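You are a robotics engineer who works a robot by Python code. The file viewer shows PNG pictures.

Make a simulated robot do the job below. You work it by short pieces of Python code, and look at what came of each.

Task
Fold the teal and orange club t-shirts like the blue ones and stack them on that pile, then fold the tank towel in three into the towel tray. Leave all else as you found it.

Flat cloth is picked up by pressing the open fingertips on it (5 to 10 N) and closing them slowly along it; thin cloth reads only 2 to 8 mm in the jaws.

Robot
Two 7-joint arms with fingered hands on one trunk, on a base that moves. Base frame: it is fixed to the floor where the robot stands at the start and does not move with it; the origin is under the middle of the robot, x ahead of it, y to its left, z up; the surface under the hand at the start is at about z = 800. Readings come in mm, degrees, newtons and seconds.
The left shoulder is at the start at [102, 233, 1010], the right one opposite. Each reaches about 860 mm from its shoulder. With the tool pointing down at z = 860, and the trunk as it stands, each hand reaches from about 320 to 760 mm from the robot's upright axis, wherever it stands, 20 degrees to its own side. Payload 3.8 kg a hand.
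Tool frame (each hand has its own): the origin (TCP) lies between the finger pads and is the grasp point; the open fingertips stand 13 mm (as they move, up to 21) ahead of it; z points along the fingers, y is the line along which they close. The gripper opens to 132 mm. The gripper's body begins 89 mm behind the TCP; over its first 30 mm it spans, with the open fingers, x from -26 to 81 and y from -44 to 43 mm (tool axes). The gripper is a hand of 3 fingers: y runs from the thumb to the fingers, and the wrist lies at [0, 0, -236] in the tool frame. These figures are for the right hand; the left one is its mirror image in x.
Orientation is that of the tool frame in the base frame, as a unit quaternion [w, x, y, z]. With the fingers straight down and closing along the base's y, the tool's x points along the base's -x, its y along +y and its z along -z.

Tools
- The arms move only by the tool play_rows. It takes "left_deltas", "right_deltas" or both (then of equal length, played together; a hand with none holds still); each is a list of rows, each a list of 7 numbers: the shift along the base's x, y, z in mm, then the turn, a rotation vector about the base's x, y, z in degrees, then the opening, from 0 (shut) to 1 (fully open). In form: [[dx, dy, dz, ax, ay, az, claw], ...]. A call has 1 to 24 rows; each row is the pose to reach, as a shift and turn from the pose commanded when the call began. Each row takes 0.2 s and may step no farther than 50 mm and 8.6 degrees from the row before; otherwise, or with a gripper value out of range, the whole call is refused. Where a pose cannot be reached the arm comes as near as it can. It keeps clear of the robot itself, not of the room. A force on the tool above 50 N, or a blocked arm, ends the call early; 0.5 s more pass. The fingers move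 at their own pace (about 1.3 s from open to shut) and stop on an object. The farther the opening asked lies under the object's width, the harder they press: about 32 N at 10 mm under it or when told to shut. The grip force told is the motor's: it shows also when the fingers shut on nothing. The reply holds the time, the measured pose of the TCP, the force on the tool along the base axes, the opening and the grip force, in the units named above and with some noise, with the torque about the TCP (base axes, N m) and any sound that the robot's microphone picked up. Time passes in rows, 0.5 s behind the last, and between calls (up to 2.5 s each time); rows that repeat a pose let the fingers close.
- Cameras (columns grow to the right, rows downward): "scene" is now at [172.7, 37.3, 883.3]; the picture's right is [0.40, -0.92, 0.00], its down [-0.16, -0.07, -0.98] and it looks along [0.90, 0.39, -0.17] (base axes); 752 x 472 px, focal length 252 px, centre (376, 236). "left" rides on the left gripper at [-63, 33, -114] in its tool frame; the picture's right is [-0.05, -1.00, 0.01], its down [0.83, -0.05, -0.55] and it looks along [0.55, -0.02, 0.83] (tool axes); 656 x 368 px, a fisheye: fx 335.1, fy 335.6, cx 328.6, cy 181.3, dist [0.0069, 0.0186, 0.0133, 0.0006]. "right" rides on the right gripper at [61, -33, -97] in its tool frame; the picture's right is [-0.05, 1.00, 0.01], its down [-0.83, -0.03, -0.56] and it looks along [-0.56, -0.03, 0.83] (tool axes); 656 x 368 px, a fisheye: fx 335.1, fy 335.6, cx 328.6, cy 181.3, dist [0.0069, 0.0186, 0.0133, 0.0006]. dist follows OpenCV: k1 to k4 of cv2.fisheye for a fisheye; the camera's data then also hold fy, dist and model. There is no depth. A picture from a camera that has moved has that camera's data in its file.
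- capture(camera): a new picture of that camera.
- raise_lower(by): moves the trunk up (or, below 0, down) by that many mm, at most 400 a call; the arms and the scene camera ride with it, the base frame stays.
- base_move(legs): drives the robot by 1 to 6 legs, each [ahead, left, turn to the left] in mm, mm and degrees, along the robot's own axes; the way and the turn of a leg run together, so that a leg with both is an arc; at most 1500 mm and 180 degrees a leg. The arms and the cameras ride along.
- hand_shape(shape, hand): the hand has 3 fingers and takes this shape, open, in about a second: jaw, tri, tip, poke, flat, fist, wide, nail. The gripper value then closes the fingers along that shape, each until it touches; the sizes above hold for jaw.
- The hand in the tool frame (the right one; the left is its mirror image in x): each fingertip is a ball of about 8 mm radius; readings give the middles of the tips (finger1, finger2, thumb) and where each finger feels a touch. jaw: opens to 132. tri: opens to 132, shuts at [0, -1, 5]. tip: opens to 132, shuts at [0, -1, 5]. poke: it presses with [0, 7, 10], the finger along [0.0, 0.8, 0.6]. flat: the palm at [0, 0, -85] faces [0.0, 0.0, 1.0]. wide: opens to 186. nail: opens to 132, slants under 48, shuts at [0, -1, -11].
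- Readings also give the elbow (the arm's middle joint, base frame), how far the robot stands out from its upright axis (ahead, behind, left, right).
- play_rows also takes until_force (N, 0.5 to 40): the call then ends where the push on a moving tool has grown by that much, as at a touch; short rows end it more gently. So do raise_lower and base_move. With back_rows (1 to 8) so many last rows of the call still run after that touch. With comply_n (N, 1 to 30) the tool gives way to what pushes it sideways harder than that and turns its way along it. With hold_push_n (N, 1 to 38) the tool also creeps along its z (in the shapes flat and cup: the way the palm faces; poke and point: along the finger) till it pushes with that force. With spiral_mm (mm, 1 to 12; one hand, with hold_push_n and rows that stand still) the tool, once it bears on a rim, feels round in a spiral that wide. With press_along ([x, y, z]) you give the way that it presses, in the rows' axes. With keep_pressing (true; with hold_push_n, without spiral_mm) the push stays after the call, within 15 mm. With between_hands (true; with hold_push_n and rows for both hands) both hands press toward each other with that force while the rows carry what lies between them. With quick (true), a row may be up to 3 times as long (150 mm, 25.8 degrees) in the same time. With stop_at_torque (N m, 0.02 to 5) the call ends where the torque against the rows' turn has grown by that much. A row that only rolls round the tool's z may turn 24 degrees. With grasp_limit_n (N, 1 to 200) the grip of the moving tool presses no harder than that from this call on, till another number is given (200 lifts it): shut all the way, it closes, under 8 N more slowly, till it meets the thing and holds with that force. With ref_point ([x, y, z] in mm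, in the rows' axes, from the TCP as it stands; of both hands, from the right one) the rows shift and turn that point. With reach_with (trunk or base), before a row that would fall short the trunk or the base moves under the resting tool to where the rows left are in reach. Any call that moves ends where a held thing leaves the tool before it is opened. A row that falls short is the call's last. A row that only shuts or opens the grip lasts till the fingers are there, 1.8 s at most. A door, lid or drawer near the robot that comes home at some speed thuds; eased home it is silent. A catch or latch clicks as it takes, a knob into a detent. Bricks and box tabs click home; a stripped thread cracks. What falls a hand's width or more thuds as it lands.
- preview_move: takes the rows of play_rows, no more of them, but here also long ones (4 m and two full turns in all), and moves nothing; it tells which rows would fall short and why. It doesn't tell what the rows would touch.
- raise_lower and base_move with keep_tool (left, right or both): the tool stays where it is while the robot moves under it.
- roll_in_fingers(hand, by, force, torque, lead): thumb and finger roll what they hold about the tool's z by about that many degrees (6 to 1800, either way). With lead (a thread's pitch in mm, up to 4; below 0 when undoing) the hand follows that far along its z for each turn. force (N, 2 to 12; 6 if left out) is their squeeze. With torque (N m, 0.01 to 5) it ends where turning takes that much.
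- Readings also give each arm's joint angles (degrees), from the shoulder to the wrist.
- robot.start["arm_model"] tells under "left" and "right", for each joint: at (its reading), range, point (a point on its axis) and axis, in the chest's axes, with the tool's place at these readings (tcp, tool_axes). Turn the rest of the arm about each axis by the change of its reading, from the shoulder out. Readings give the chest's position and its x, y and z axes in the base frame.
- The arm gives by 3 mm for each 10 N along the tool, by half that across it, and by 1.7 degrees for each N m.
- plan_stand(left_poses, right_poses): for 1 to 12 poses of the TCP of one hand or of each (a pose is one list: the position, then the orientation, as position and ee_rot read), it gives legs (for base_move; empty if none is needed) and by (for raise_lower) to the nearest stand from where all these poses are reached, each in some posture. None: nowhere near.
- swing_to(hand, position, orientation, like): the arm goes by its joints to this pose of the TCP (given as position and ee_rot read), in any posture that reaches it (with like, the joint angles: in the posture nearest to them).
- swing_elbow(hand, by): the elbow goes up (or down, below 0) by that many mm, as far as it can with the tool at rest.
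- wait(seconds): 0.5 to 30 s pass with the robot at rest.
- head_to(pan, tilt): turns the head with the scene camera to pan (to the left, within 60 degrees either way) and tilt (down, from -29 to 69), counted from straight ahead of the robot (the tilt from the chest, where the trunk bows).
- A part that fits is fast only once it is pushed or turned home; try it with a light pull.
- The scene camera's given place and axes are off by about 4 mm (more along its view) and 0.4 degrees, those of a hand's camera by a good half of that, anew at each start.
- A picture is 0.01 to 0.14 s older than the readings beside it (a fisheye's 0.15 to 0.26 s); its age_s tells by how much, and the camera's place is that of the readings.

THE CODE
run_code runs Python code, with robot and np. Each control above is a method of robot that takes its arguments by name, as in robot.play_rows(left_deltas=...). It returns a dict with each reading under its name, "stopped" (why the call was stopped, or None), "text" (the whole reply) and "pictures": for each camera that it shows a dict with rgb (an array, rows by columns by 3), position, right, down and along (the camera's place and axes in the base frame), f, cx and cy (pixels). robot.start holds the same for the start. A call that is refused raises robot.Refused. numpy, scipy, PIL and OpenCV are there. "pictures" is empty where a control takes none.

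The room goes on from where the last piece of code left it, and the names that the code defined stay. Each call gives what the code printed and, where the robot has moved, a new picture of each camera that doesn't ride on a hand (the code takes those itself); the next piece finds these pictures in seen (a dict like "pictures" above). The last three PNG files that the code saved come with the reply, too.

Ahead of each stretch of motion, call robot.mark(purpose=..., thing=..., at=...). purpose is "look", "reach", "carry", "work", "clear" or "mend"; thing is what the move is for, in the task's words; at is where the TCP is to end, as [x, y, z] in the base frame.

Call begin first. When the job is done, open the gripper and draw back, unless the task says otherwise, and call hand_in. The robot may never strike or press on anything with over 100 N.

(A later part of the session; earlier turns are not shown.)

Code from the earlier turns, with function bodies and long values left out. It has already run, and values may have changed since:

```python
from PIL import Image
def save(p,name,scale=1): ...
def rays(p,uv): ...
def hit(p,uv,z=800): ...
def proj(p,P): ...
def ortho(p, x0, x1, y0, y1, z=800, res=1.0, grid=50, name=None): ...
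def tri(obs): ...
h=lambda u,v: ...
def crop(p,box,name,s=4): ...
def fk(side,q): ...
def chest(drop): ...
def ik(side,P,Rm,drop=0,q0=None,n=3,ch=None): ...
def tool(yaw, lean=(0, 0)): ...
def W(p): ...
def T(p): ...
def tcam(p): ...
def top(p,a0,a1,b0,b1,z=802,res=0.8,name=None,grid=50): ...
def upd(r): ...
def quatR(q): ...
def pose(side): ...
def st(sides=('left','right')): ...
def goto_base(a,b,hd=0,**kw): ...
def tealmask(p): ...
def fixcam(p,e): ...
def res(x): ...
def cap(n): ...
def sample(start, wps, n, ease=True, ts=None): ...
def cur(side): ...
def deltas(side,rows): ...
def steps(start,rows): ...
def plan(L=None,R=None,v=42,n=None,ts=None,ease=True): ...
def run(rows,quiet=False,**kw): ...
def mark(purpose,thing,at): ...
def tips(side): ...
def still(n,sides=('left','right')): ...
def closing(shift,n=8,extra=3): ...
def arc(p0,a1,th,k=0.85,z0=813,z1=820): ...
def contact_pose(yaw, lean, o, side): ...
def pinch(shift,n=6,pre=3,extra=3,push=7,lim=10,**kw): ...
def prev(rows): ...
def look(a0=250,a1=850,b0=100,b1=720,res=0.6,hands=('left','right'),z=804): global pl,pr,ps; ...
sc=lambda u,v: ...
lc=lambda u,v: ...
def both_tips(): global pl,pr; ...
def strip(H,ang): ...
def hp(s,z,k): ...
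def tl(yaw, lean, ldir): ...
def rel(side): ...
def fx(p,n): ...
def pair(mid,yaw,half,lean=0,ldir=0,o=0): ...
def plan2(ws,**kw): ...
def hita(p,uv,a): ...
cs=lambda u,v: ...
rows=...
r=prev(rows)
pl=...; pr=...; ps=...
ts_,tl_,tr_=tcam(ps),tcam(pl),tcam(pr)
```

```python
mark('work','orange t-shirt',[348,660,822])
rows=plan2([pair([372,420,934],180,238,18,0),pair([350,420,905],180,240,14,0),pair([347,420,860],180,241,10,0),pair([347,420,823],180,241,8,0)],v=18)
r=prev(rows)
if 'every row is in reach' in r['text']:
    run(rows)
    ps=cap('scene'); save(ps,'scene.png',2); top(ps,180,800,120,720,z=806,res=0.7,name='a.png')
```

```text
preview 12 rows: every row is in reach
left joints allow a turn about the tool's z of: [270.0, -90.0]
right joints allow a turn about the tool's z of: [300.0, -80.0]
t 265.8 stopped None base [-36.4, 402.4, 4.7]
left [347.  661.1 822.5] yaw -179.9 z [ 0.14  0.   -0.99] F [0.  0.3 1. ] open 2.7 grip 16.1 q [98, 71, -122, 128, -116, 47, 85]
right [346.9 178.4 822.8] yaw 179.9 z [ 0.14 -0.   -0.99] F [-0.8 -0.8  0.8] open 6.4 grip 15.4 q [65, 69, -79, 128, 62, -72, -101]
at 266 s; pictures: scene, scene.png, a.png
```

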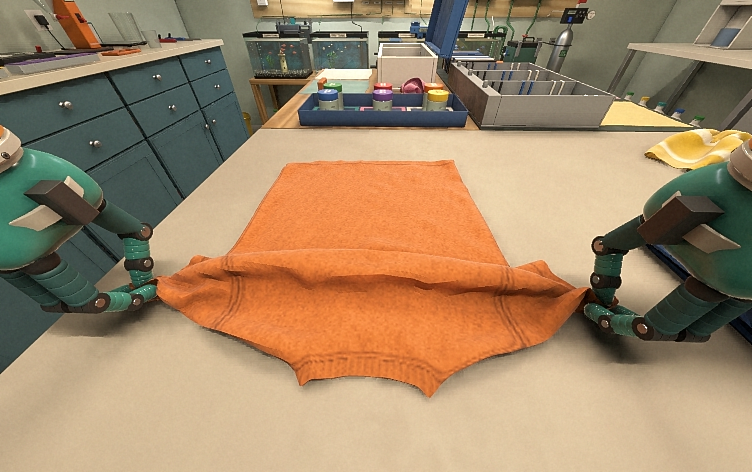

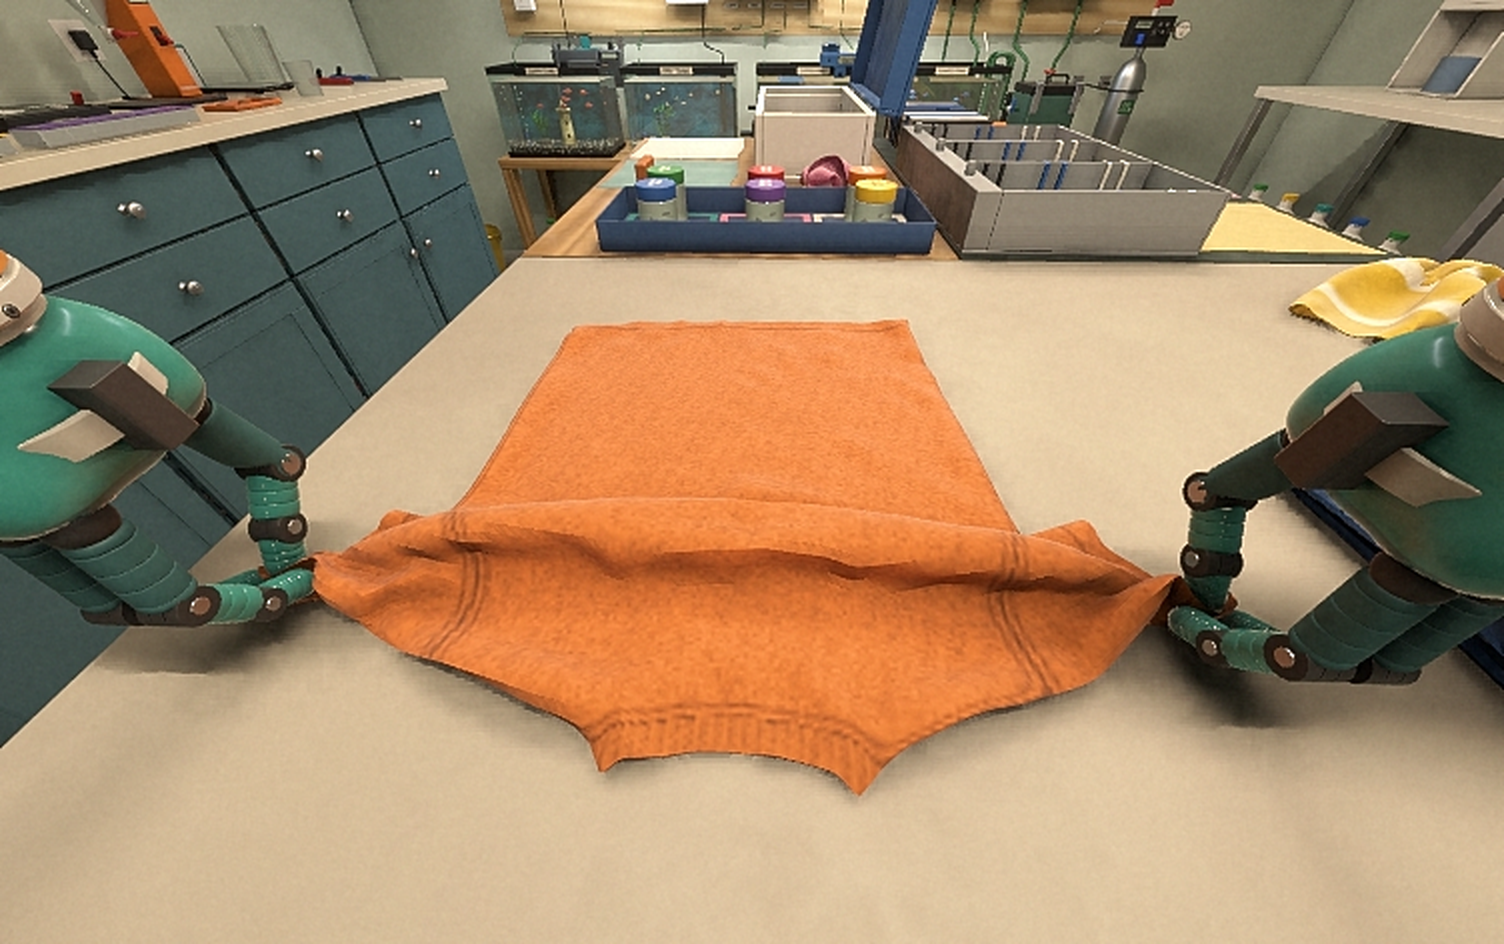

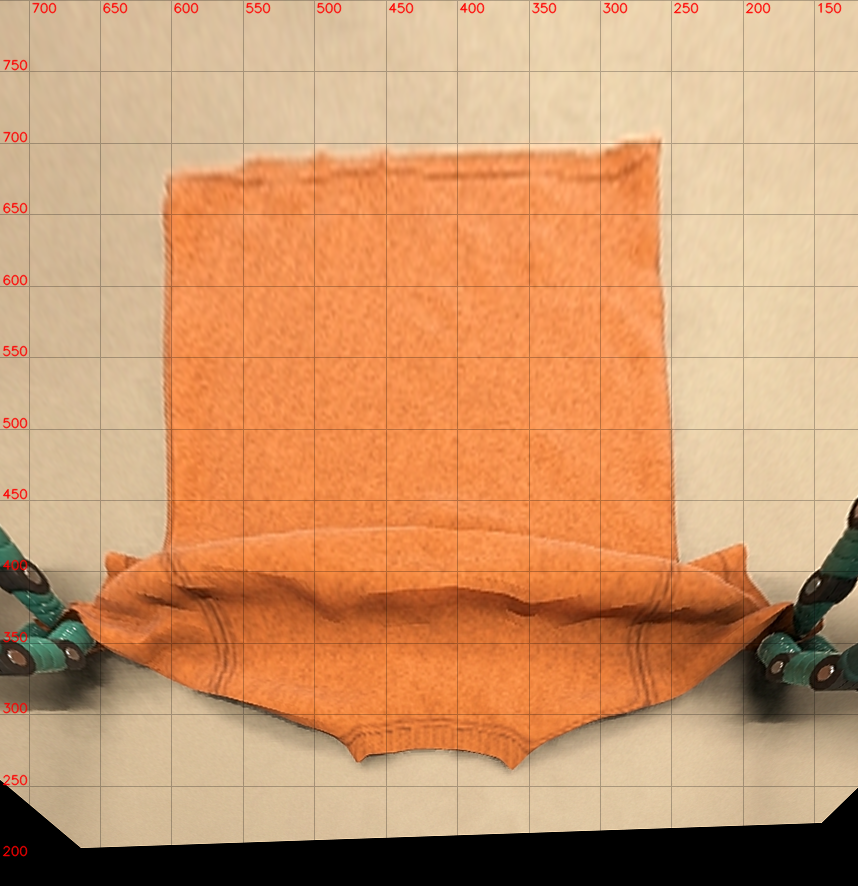

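```python
mark('work','orange t-shirt',[302,664,821])
rows=plan2([pair([302,420,821],180,244,5,0)],n=5)
r=prev(rows)
if 'every row is in reach' in r['text']:
    run(rows)
    ps=cap('scene'); save(ps,'scene.png',2); top(ps,180,800,120,720,z=806,res=0.7,name='a.png')
```

```text
preview 5 rows: every row is in reach
left joints allow a turn about the tool's z of: [270.0, -90.0]
right joints allow a turn about the tool's z of: [300.0, -80.0]
t 267.3 stopped None base [-36.4, 402.4, 4.7]
left [301.9 664.4 821.8] yaw -179.8 z [ 0.08  0.   -1.  ] F [0.2 0.3 0.6] open 2.7 grip 16.4 q [99, 74, -125, 134, -118, 49, 87]
right [301.9 176.6 821.9] yaw 179.9 z [ 0.09  0.01 -1.  ] F [-0.5 -0.8  0.6] open 6.4 grip 16.3 q [63, 71, -79, 135, 62, -73, -98]
at 267 s; pictures: scene, scene.png, a.png
```

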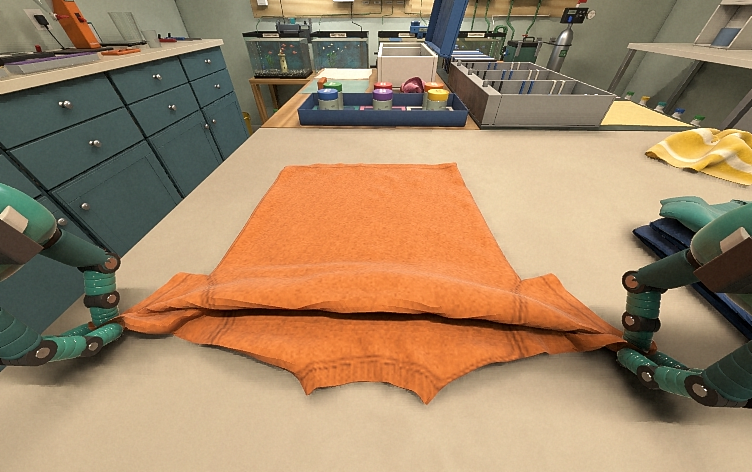

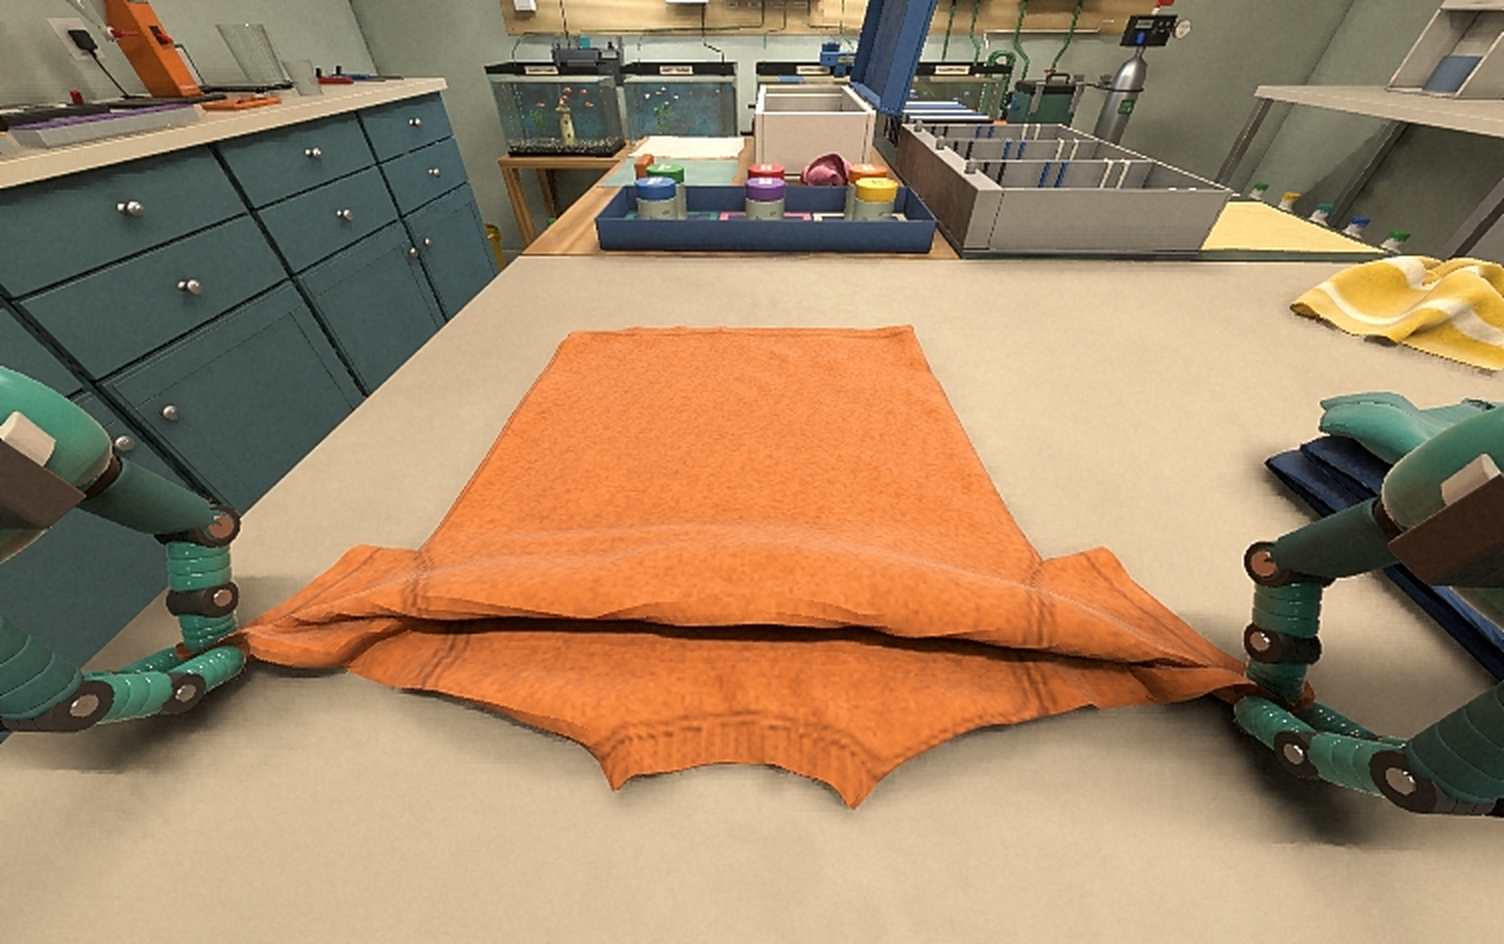

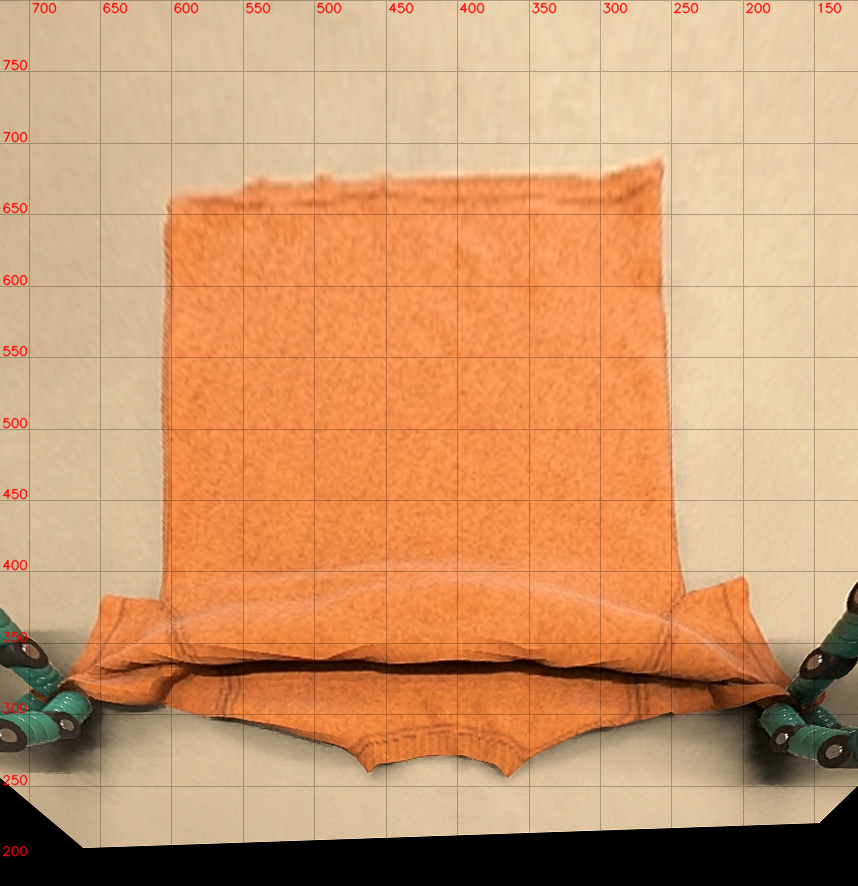

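```python
rel=plan2([pair([348,420,828],180,241,5,0),pair([352,420,826],180,241,5,0,30),pair([352,420,835],180,241,3,0,36),pair([345,419,880],180,215,0,0,30),pair([312,417,872],180,120,-8,0,6),pair([305,417,826],180,97,-12,0,4)],ts=[0.2,0.36,0.44,0.6,0.82,1],n=20,ease=False)
test={s:rel[s]+[(rel[s][-1][0]+[-d,0,-6],tl(180,-12-d/12,0),4) for d in (25,50,78)] for s in rel}
r=prev(test); print(steps(cur('left'),rel['left']))
```

```text
preview 23 rows: every row is in reach
(np.float64(28.58285197532548), np.float64(1.818181818181822))
at 268 s; pictures: scene
```

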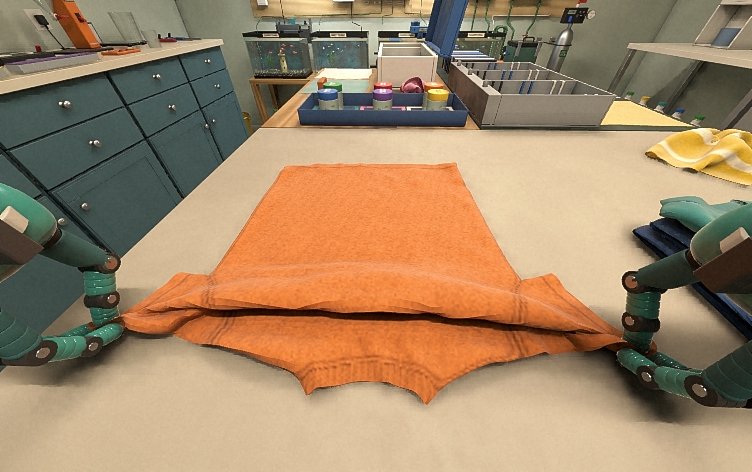

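```python
mark('mend','orange t-shirt',[305,514,826])
run({s:rel[s][:17] for s in rel})
ps=cap('scene'); save(ps,'scene.png',2); top(ps,180,800,120,720,z=806,res=0.7,name='a.png'); pl=cap('left'); save(pl,'left.png',2)
```

```text
left joints allow a turn about the tool's z of: [250.0, -110.0]
right joints allow a turn about the tool's z of: [270.0, -70.0]
t 272.0 stopped None base [-36.4, 402.4, 4.7]
left [309.4 530.5 868.4] yaw 179.9 z [-0.15 -0.   -0.99] F [-0.1  0.6  1.4] open 9.1 grip 4.8 q [107, 52, -114, 122, -82, 54, 81]
right [310.  302.6 868.1] yaw -179.9 z [-0.15 -0.01 -0.99] F [ 0.1 -0.8  0.6] open 8.0 grip 5.2 q [77, 48, -77, 119, 86, -84, -94]
at 272 s; pictures: scene, scene.png, a.png, left.png
```

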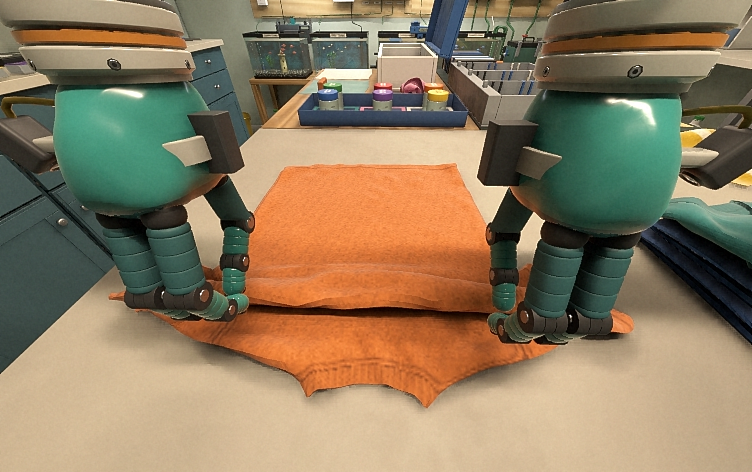

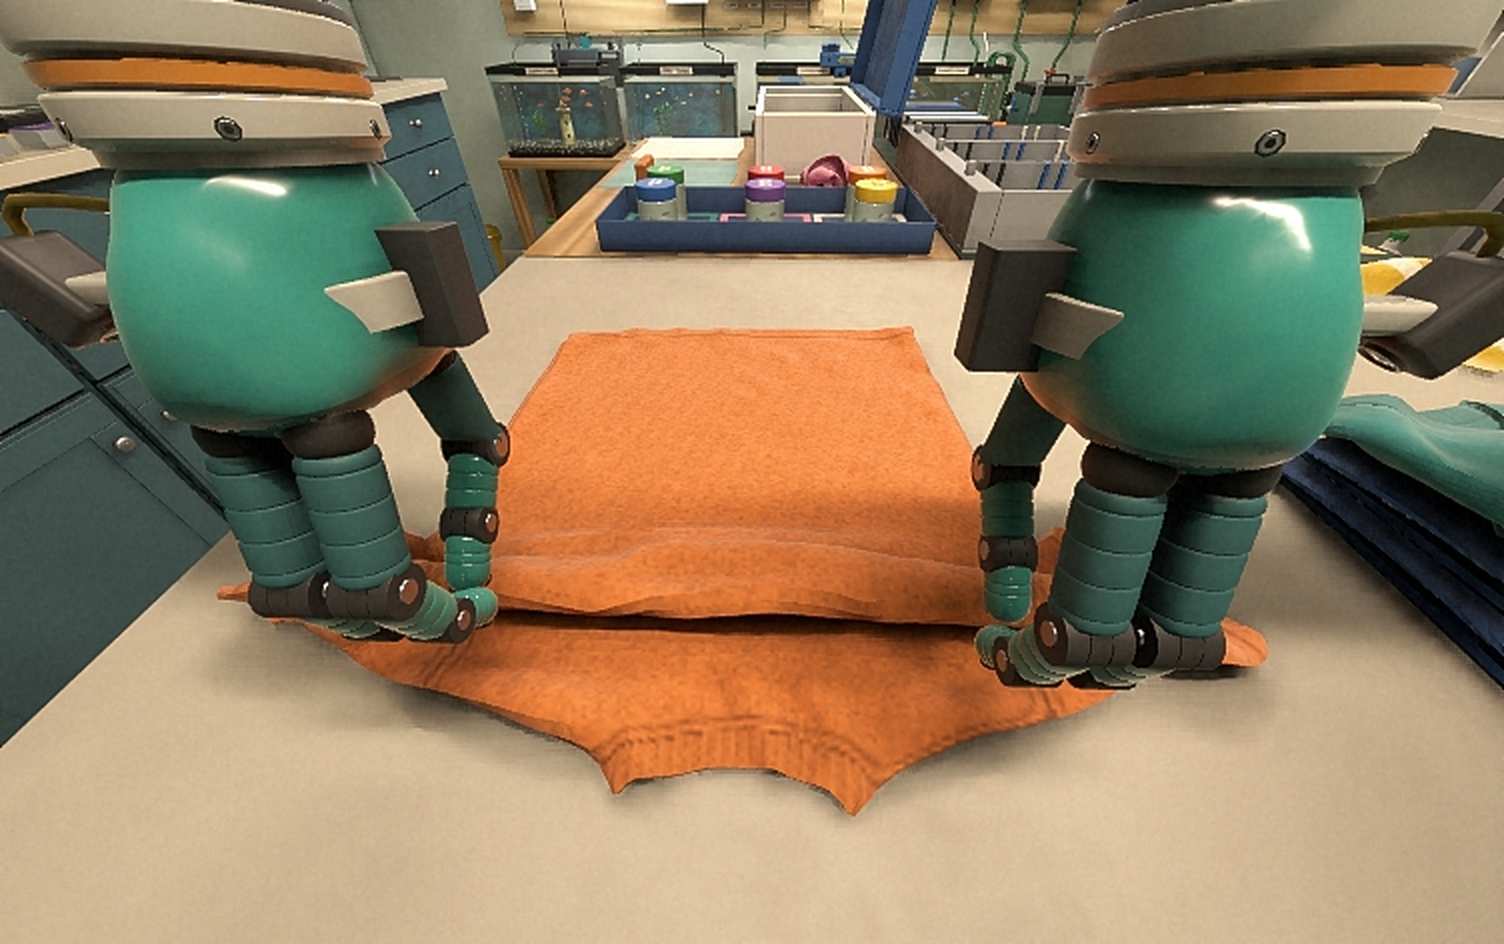

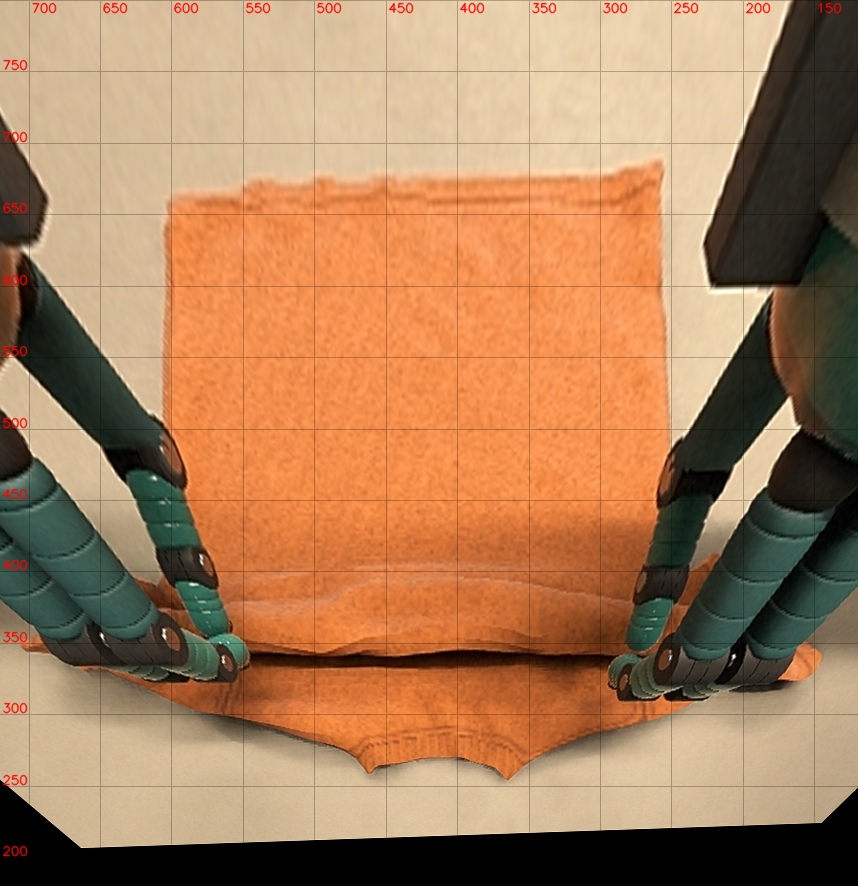

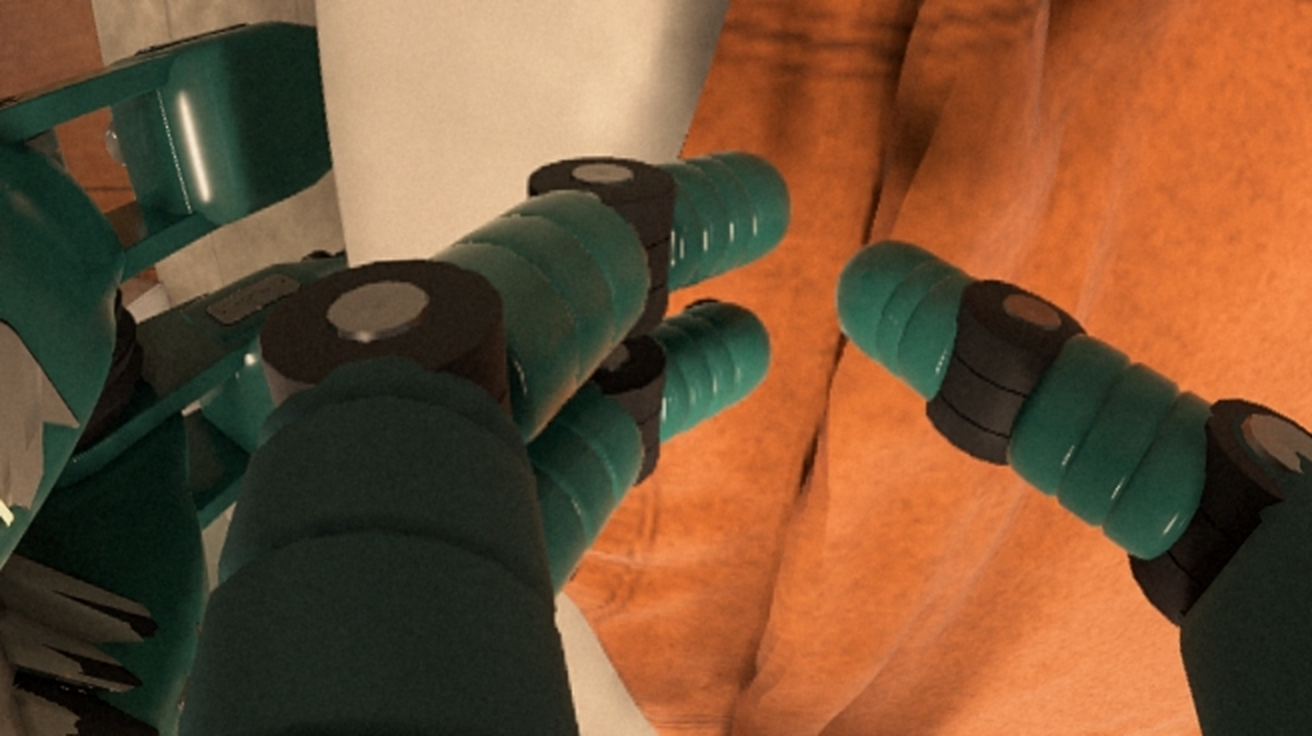

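```python
down=plan2([pair([294,414,840],180,86,-6,0,2),pair([291,414,820],180,82,-5,0,2)],n=4)
drag={s:[(down[s][-1][0]+[-d,0,0],tl(180,-5-d/6,0),2) for d in (0,0,6,16,28,41,54,66,75,78)] for s in down}
r=prev({s:down[s]+drag[s] for s in down})
if 'every row is in reach' in r['text']:
    mark('mend','orange t-shirt',[213,496,820])
    run(down,quiet=True)
    run(drag,hold_push_n=3,press_along=[0,0,-1])
    ps=cap('scene'); save(ps,'scene.png',2); top(ps,150,770,120,720,z=806,res=0.7,name='a.png'); pl=cap('left'); save(pl,'left.png',2)
```

```text
preview 14 rows: every row is in reach
left joints allow a turn about the tool's z of: [270.0, -70.0]
right joints allow a turn about the tool's z of: [270.0, -90.0]
left joints allow a turn about the tool's z of: [260.0, -80.0]
right joints allow a turn about the tool's z of: [260.0, -80.0]
t 275.9 stopped None base [-36.4, 402.4, 4.7]
left [212.8 496.  816.9] yaw 179.9 z [-0.31  0.   -0.95] F [-0.1  0.1  1. ] open 0.0 grip 16.2 q [98, 41, -114, 125, -86, 51, 94]
right [212.6 331.9 815.5] yaw -180.0 z [-0.31 -0.   -0.95] F [ 0.5 -0.5  0.7] open 0.0 grip 15.5 q [70, 40, -82, 122, 83, -82, -84]
at 276 s; pictures: scene, scene.png, a.png, left.png
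```

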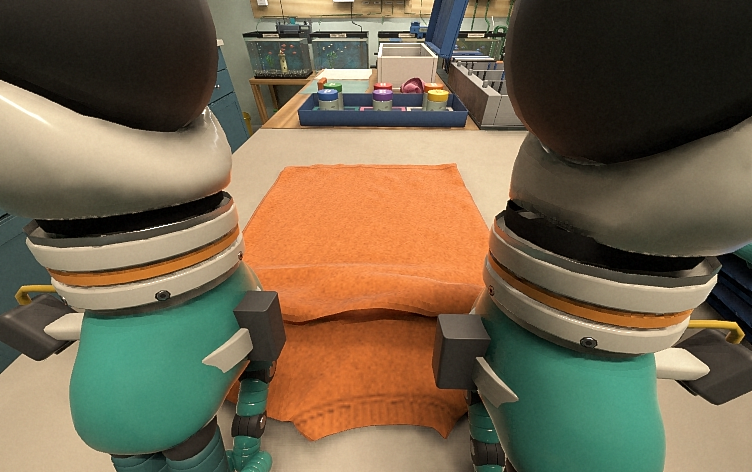

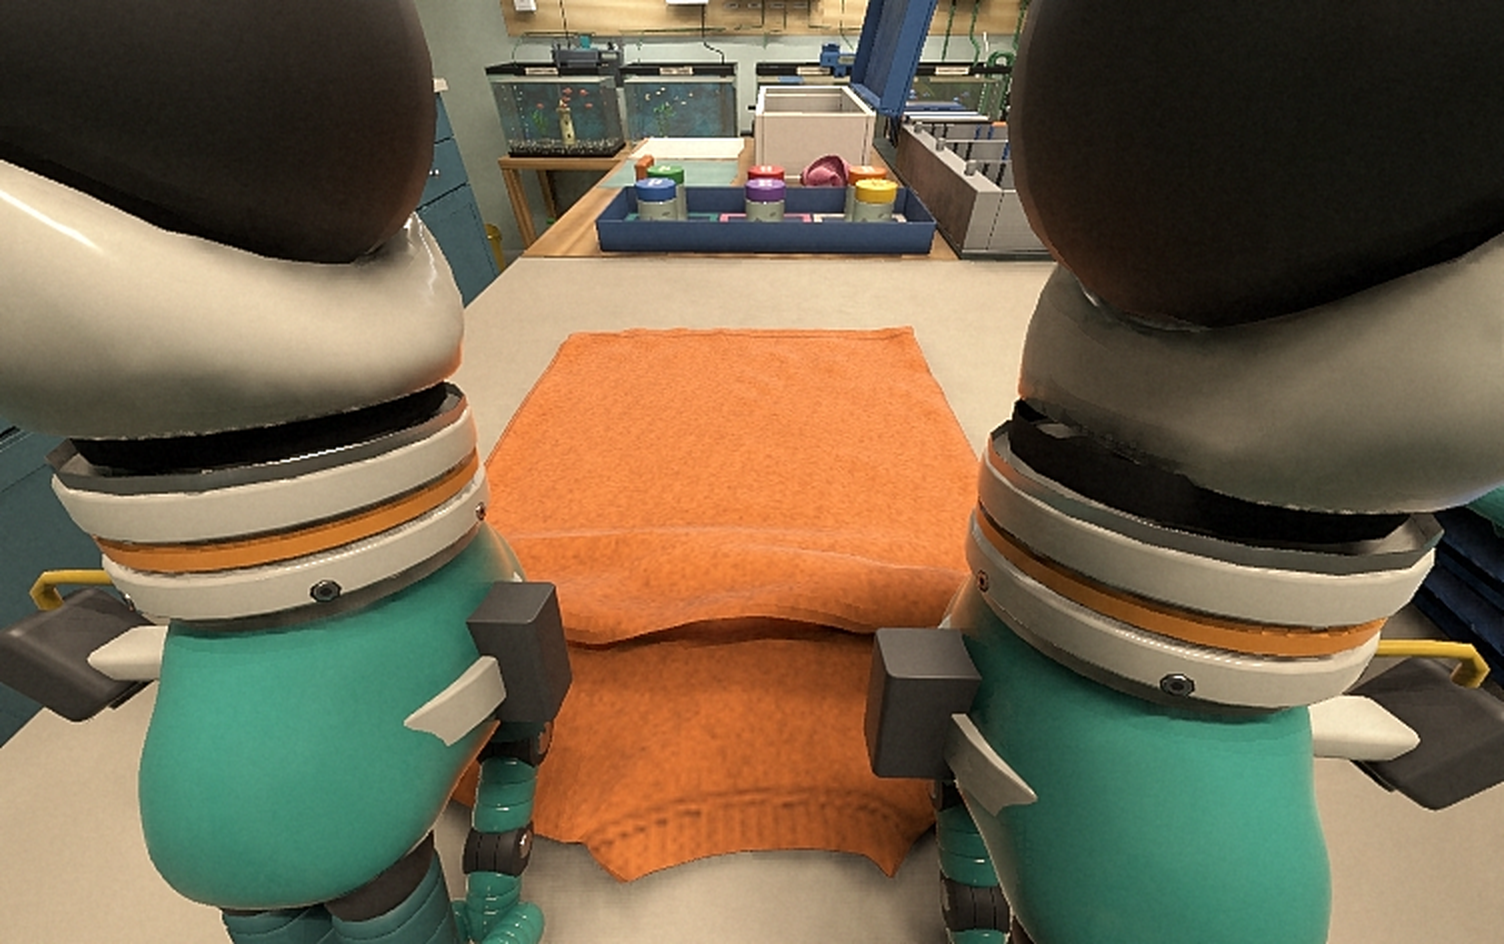

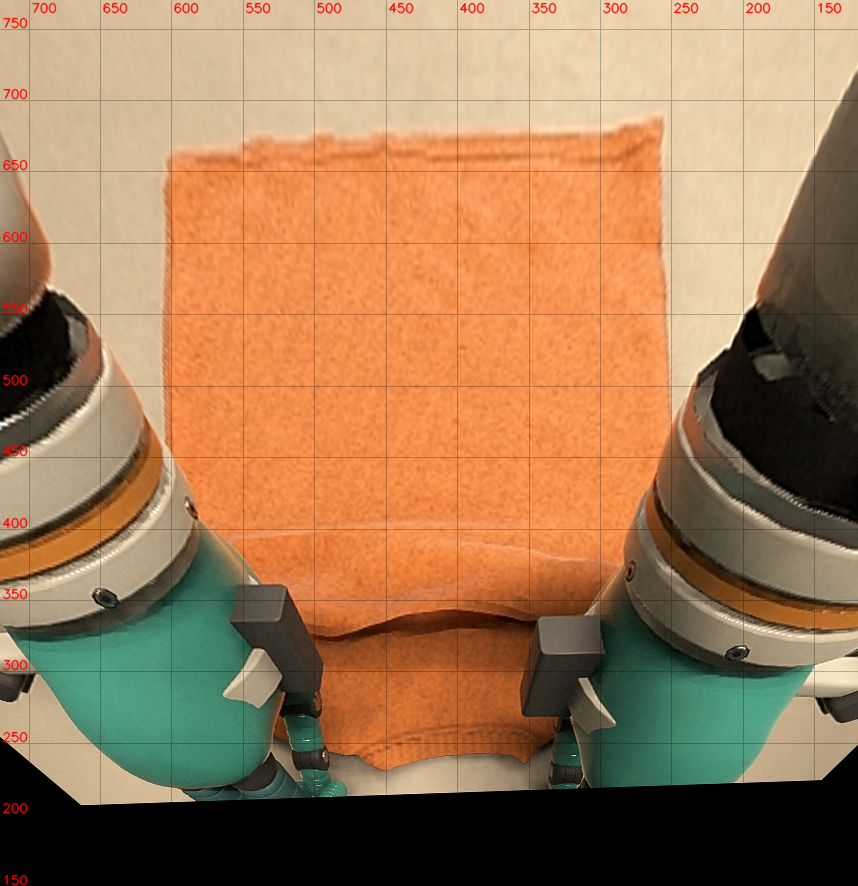

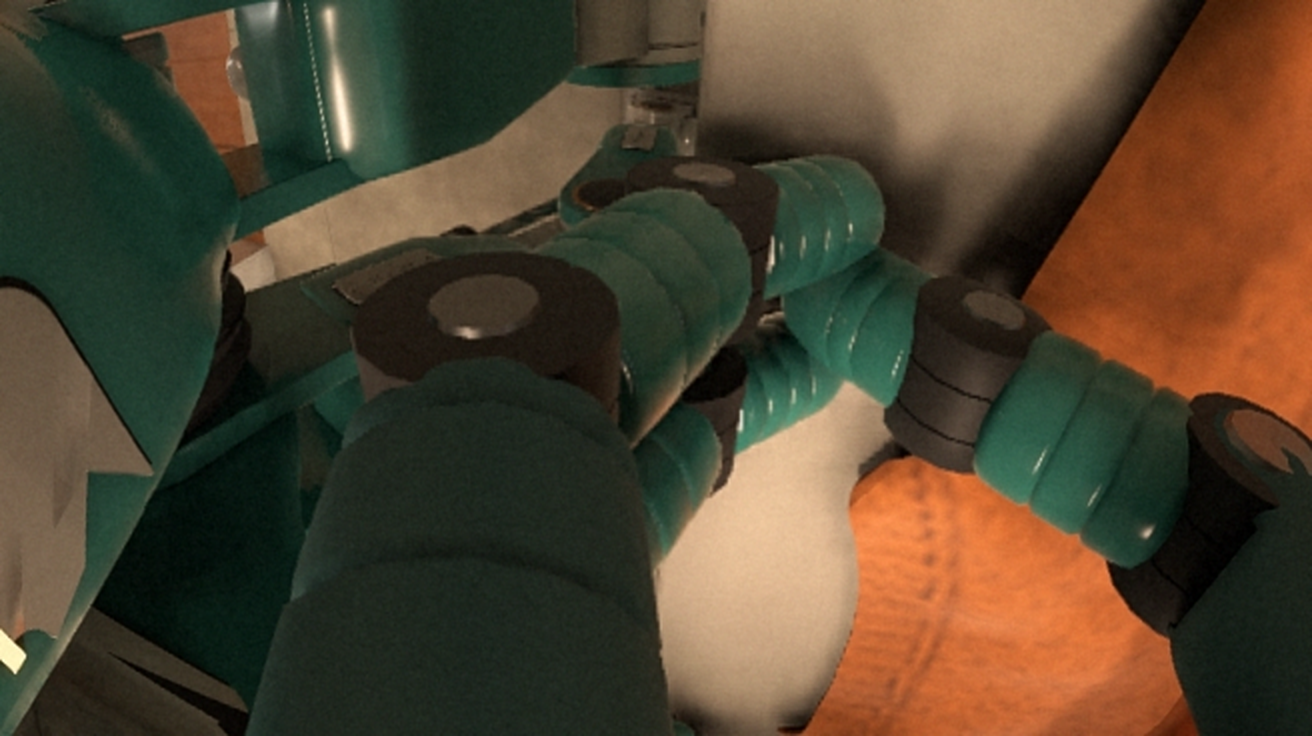

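```python
mark('mend','orange t-shirt',[274,496,818])
rows=plan2([pair([222,414,838],180,83,-15,0,20),pair([262,414,845],180,85,-6,0,44),pair([276,414,832],180,86,-3,0,44)],n=7,ts=[0.3,0.75,1])
r=prev(rows)
if 'every row is in reach' in r['text']:
    run(rows); both_tips(); ps=cap('scene'); save(ps,'scene.png',2)
```

```text
preview 7 rows: every row is in reach
left joints allow a turn about the tool's z of: [280.0, -70.0]
right joints allow a turn about the tool's z of: [270.0, -90.0]
t 277.8 stopped None base [-36.4, 402.4, 4.7]
left [276.6 500.2 831.9] yaw 179.9 z [-0.06 -0.   -1.  ] F [0.2 0.2 0.9] open 44.2 grip 0.0 q [104, 44, -115, 127, -100, 51, 103]
right [276.6 328.  831.2] yaw -179.9 z [-0.06  0.   -1.  ] F [-0.3 -0.9  0.7] open 44.2 grip 0.0 q [74, 42, -81, 125, 72, -83, -82]
at 278 s; pictures: scene, a.png, scene.png
```

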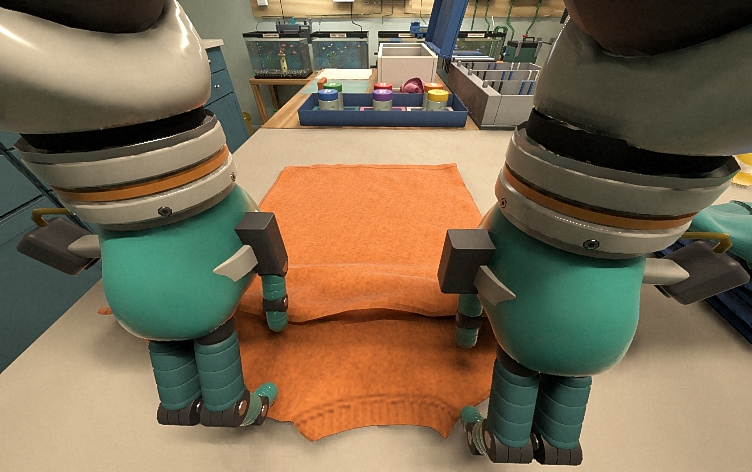

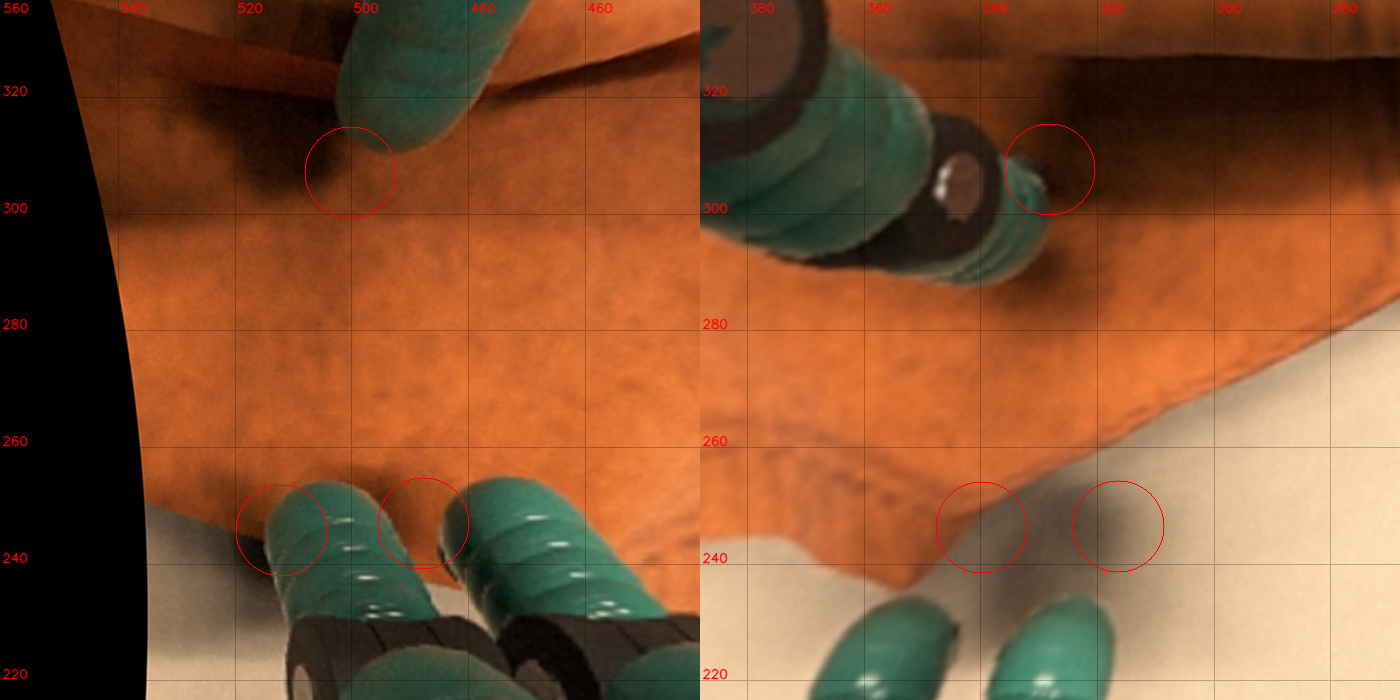

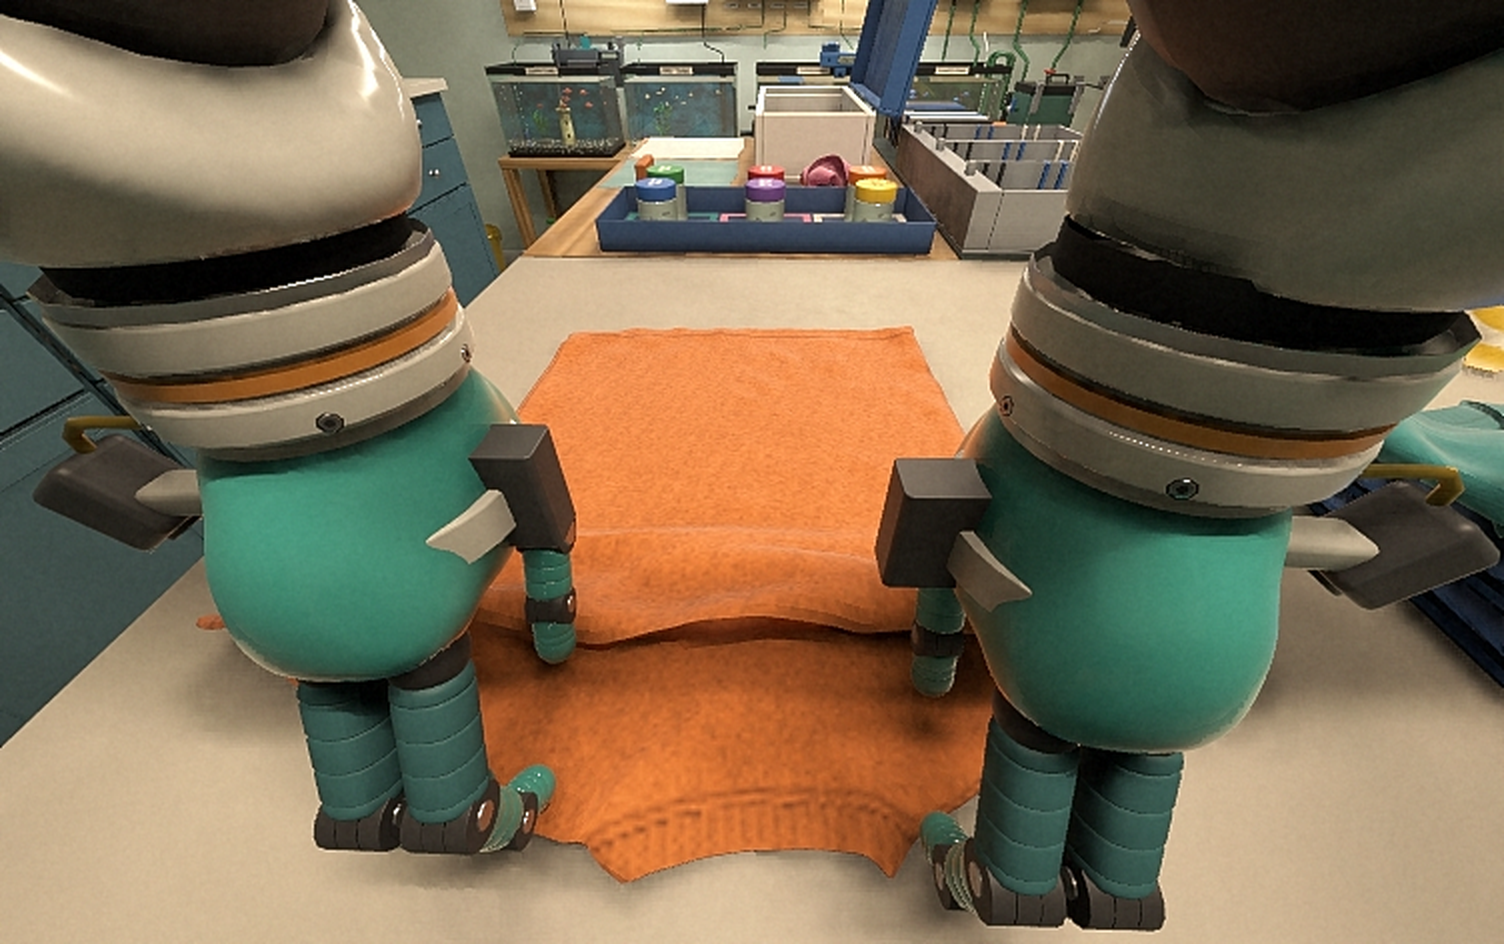

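```python
mark('mend','orange t-shirt',[250,492,817])
run(plan(L=[(np.array([261,492,818.5]),tl(176,-3,0),44)],R=[(np.array([273,322,818.5]),tl(186,-3,0),44)],n=3),quiet=True)
pinch({'left':[-10,0,0],'right':[-10,0,0]},n=7,pre=2,extra=2,push=6,lim=16)
pl=cap('left'); pr=cap('right'); Image.fromarray(np.vstack([pl['rgb'],pr['rgb']])).resize((984,1104)).save('a.png')
```

```text
left joints allow a turn about the tool's z of: [310.0, -70.0]
right joints allow a turn about the tool's z of: [270.0, -90.0]
left joints allow a turn about the tool's z of: [320.0, -70.0]
right joints allow a turn about the tool's z of: [270.0, -90.0]
t 281.5 stopped None base [-36.4, 402.4, 4.7]
left [251.2 491.4 812.5] yaw 176.1 z [-0.05 -0.   -1.  ] F [1.5 1.1 7.9] open 9.1 grip 15.6 q [101, 40, -116, 129, -107, 52, 108]
right [262.7 322.9 816.4] yaw -174.0 z [-0.05  0.   -1.  ] F [ 0.7 -0.6  6.1] open 0.0 grip 15.4 q [72, 42, -84, 126, 69, -82, -86]
left [[-12.1, 7.3, 3.3], [12.7, 8.3, 4.0], [-0.3, -6.0, 0.2]]
right [[11.8, 5.0, 6.1], [-12.1, 6.0, 6.4], [-0.3, -8.8, 5.2]]
at 282 s; pictures: scene, a.png
```

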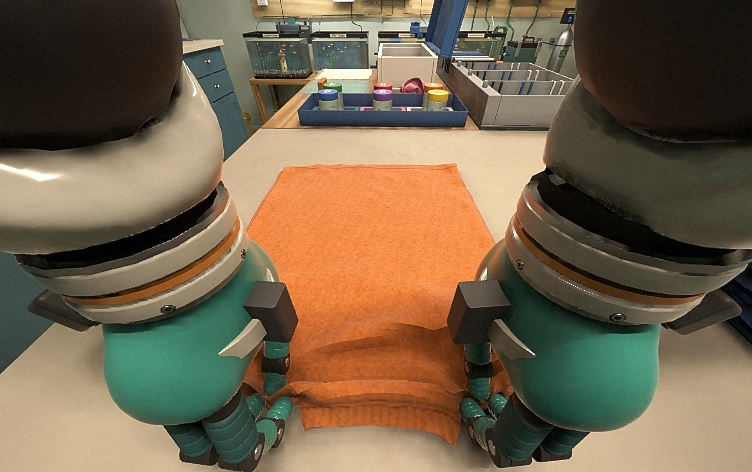

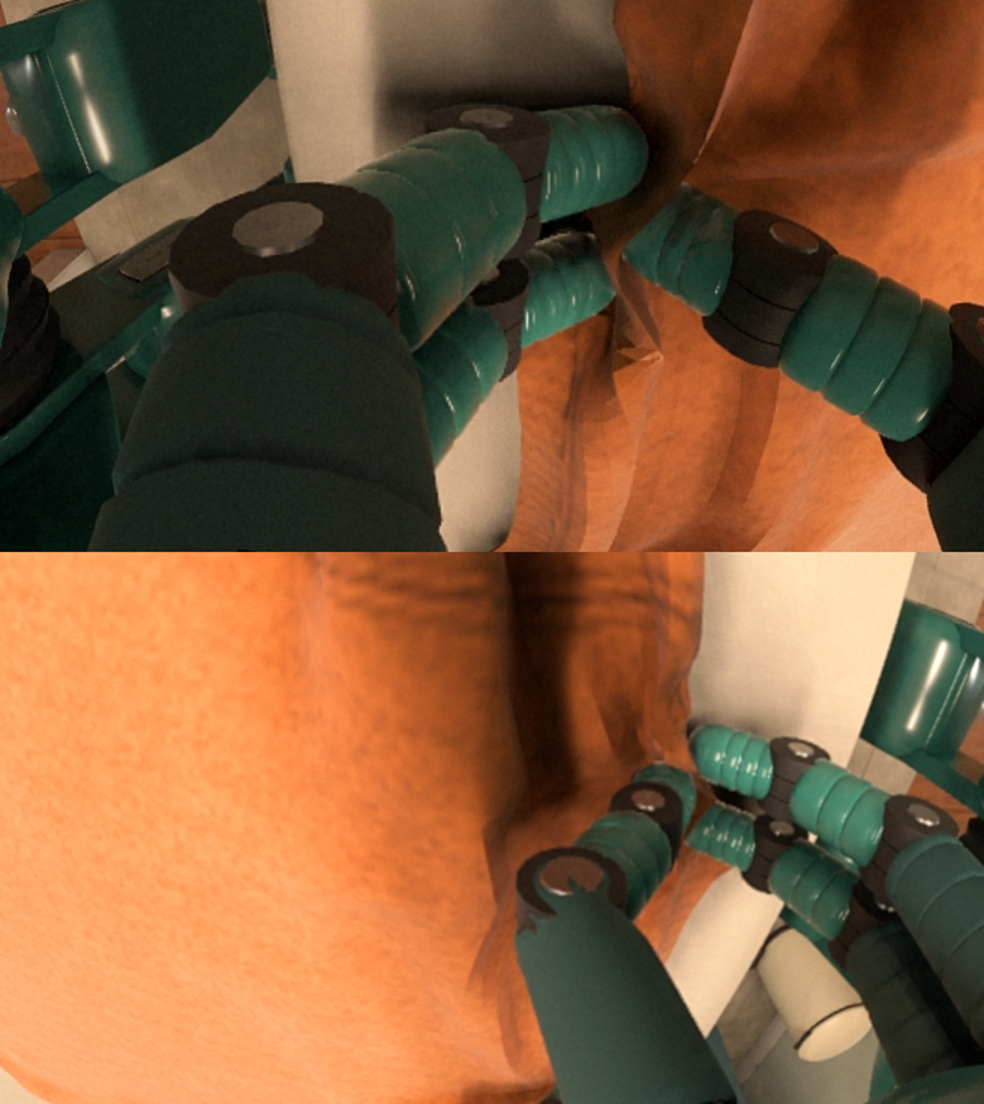

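```python
mark('mend','orange t-shirt',[226,505,822])
rows=plan(L=[(np.array([246,496,842]),tl(178,-8,0),0),(np.array([226,505,840]),tl(180,-14,0),0),(np.array([222,506,823]),tl(180,-14,0),0)],
          R=[(np.array([255,327,842]),tl(184,-8,0),0),(np.array([234,336,840]),tl(184,-14,0),0),(np.array([230,337,823]),tl(184,-14,0),0)],n=7)
r=prev(rows)
if 'every row is in reach' in r['text']:
    run(rows); ps=cap('scene'); save(ps,'scene.png',2); pl=cap('left'); pr=cap('right'); Image.fromarray(np.vstack([pl['rgb'],pr['rgb']])).resize((984,1104)).save('a.png')
```

```text
preview 7 rows: every row is in reach
left joints allow a turn about the tool's z of: [270.0, -70.0]
right joints allow a turn about the tool's z of: [270.0, -80.0]
t 283.7 stopped None base [-36.4, 402.4, 4.7]
left [220.9 506.4 821.3] yaw 179.8 z [-0.24  0.01 -0.97] F [ 0.7 -0.2  1. ] open 5.1 grip 16.0 q [100, 43, -115, 128, -92, 51, 98]
right [229.4 336.4 820.8] yaw -175.7 z [-0.25 -0.   -0.97] F [-0.  -0.3  1.2] open 0.0 grip 16.3 q [72, 40, -82, 123, 81, -82, -87]
at 284 s; pictures: scene, scene.png, a.png
```

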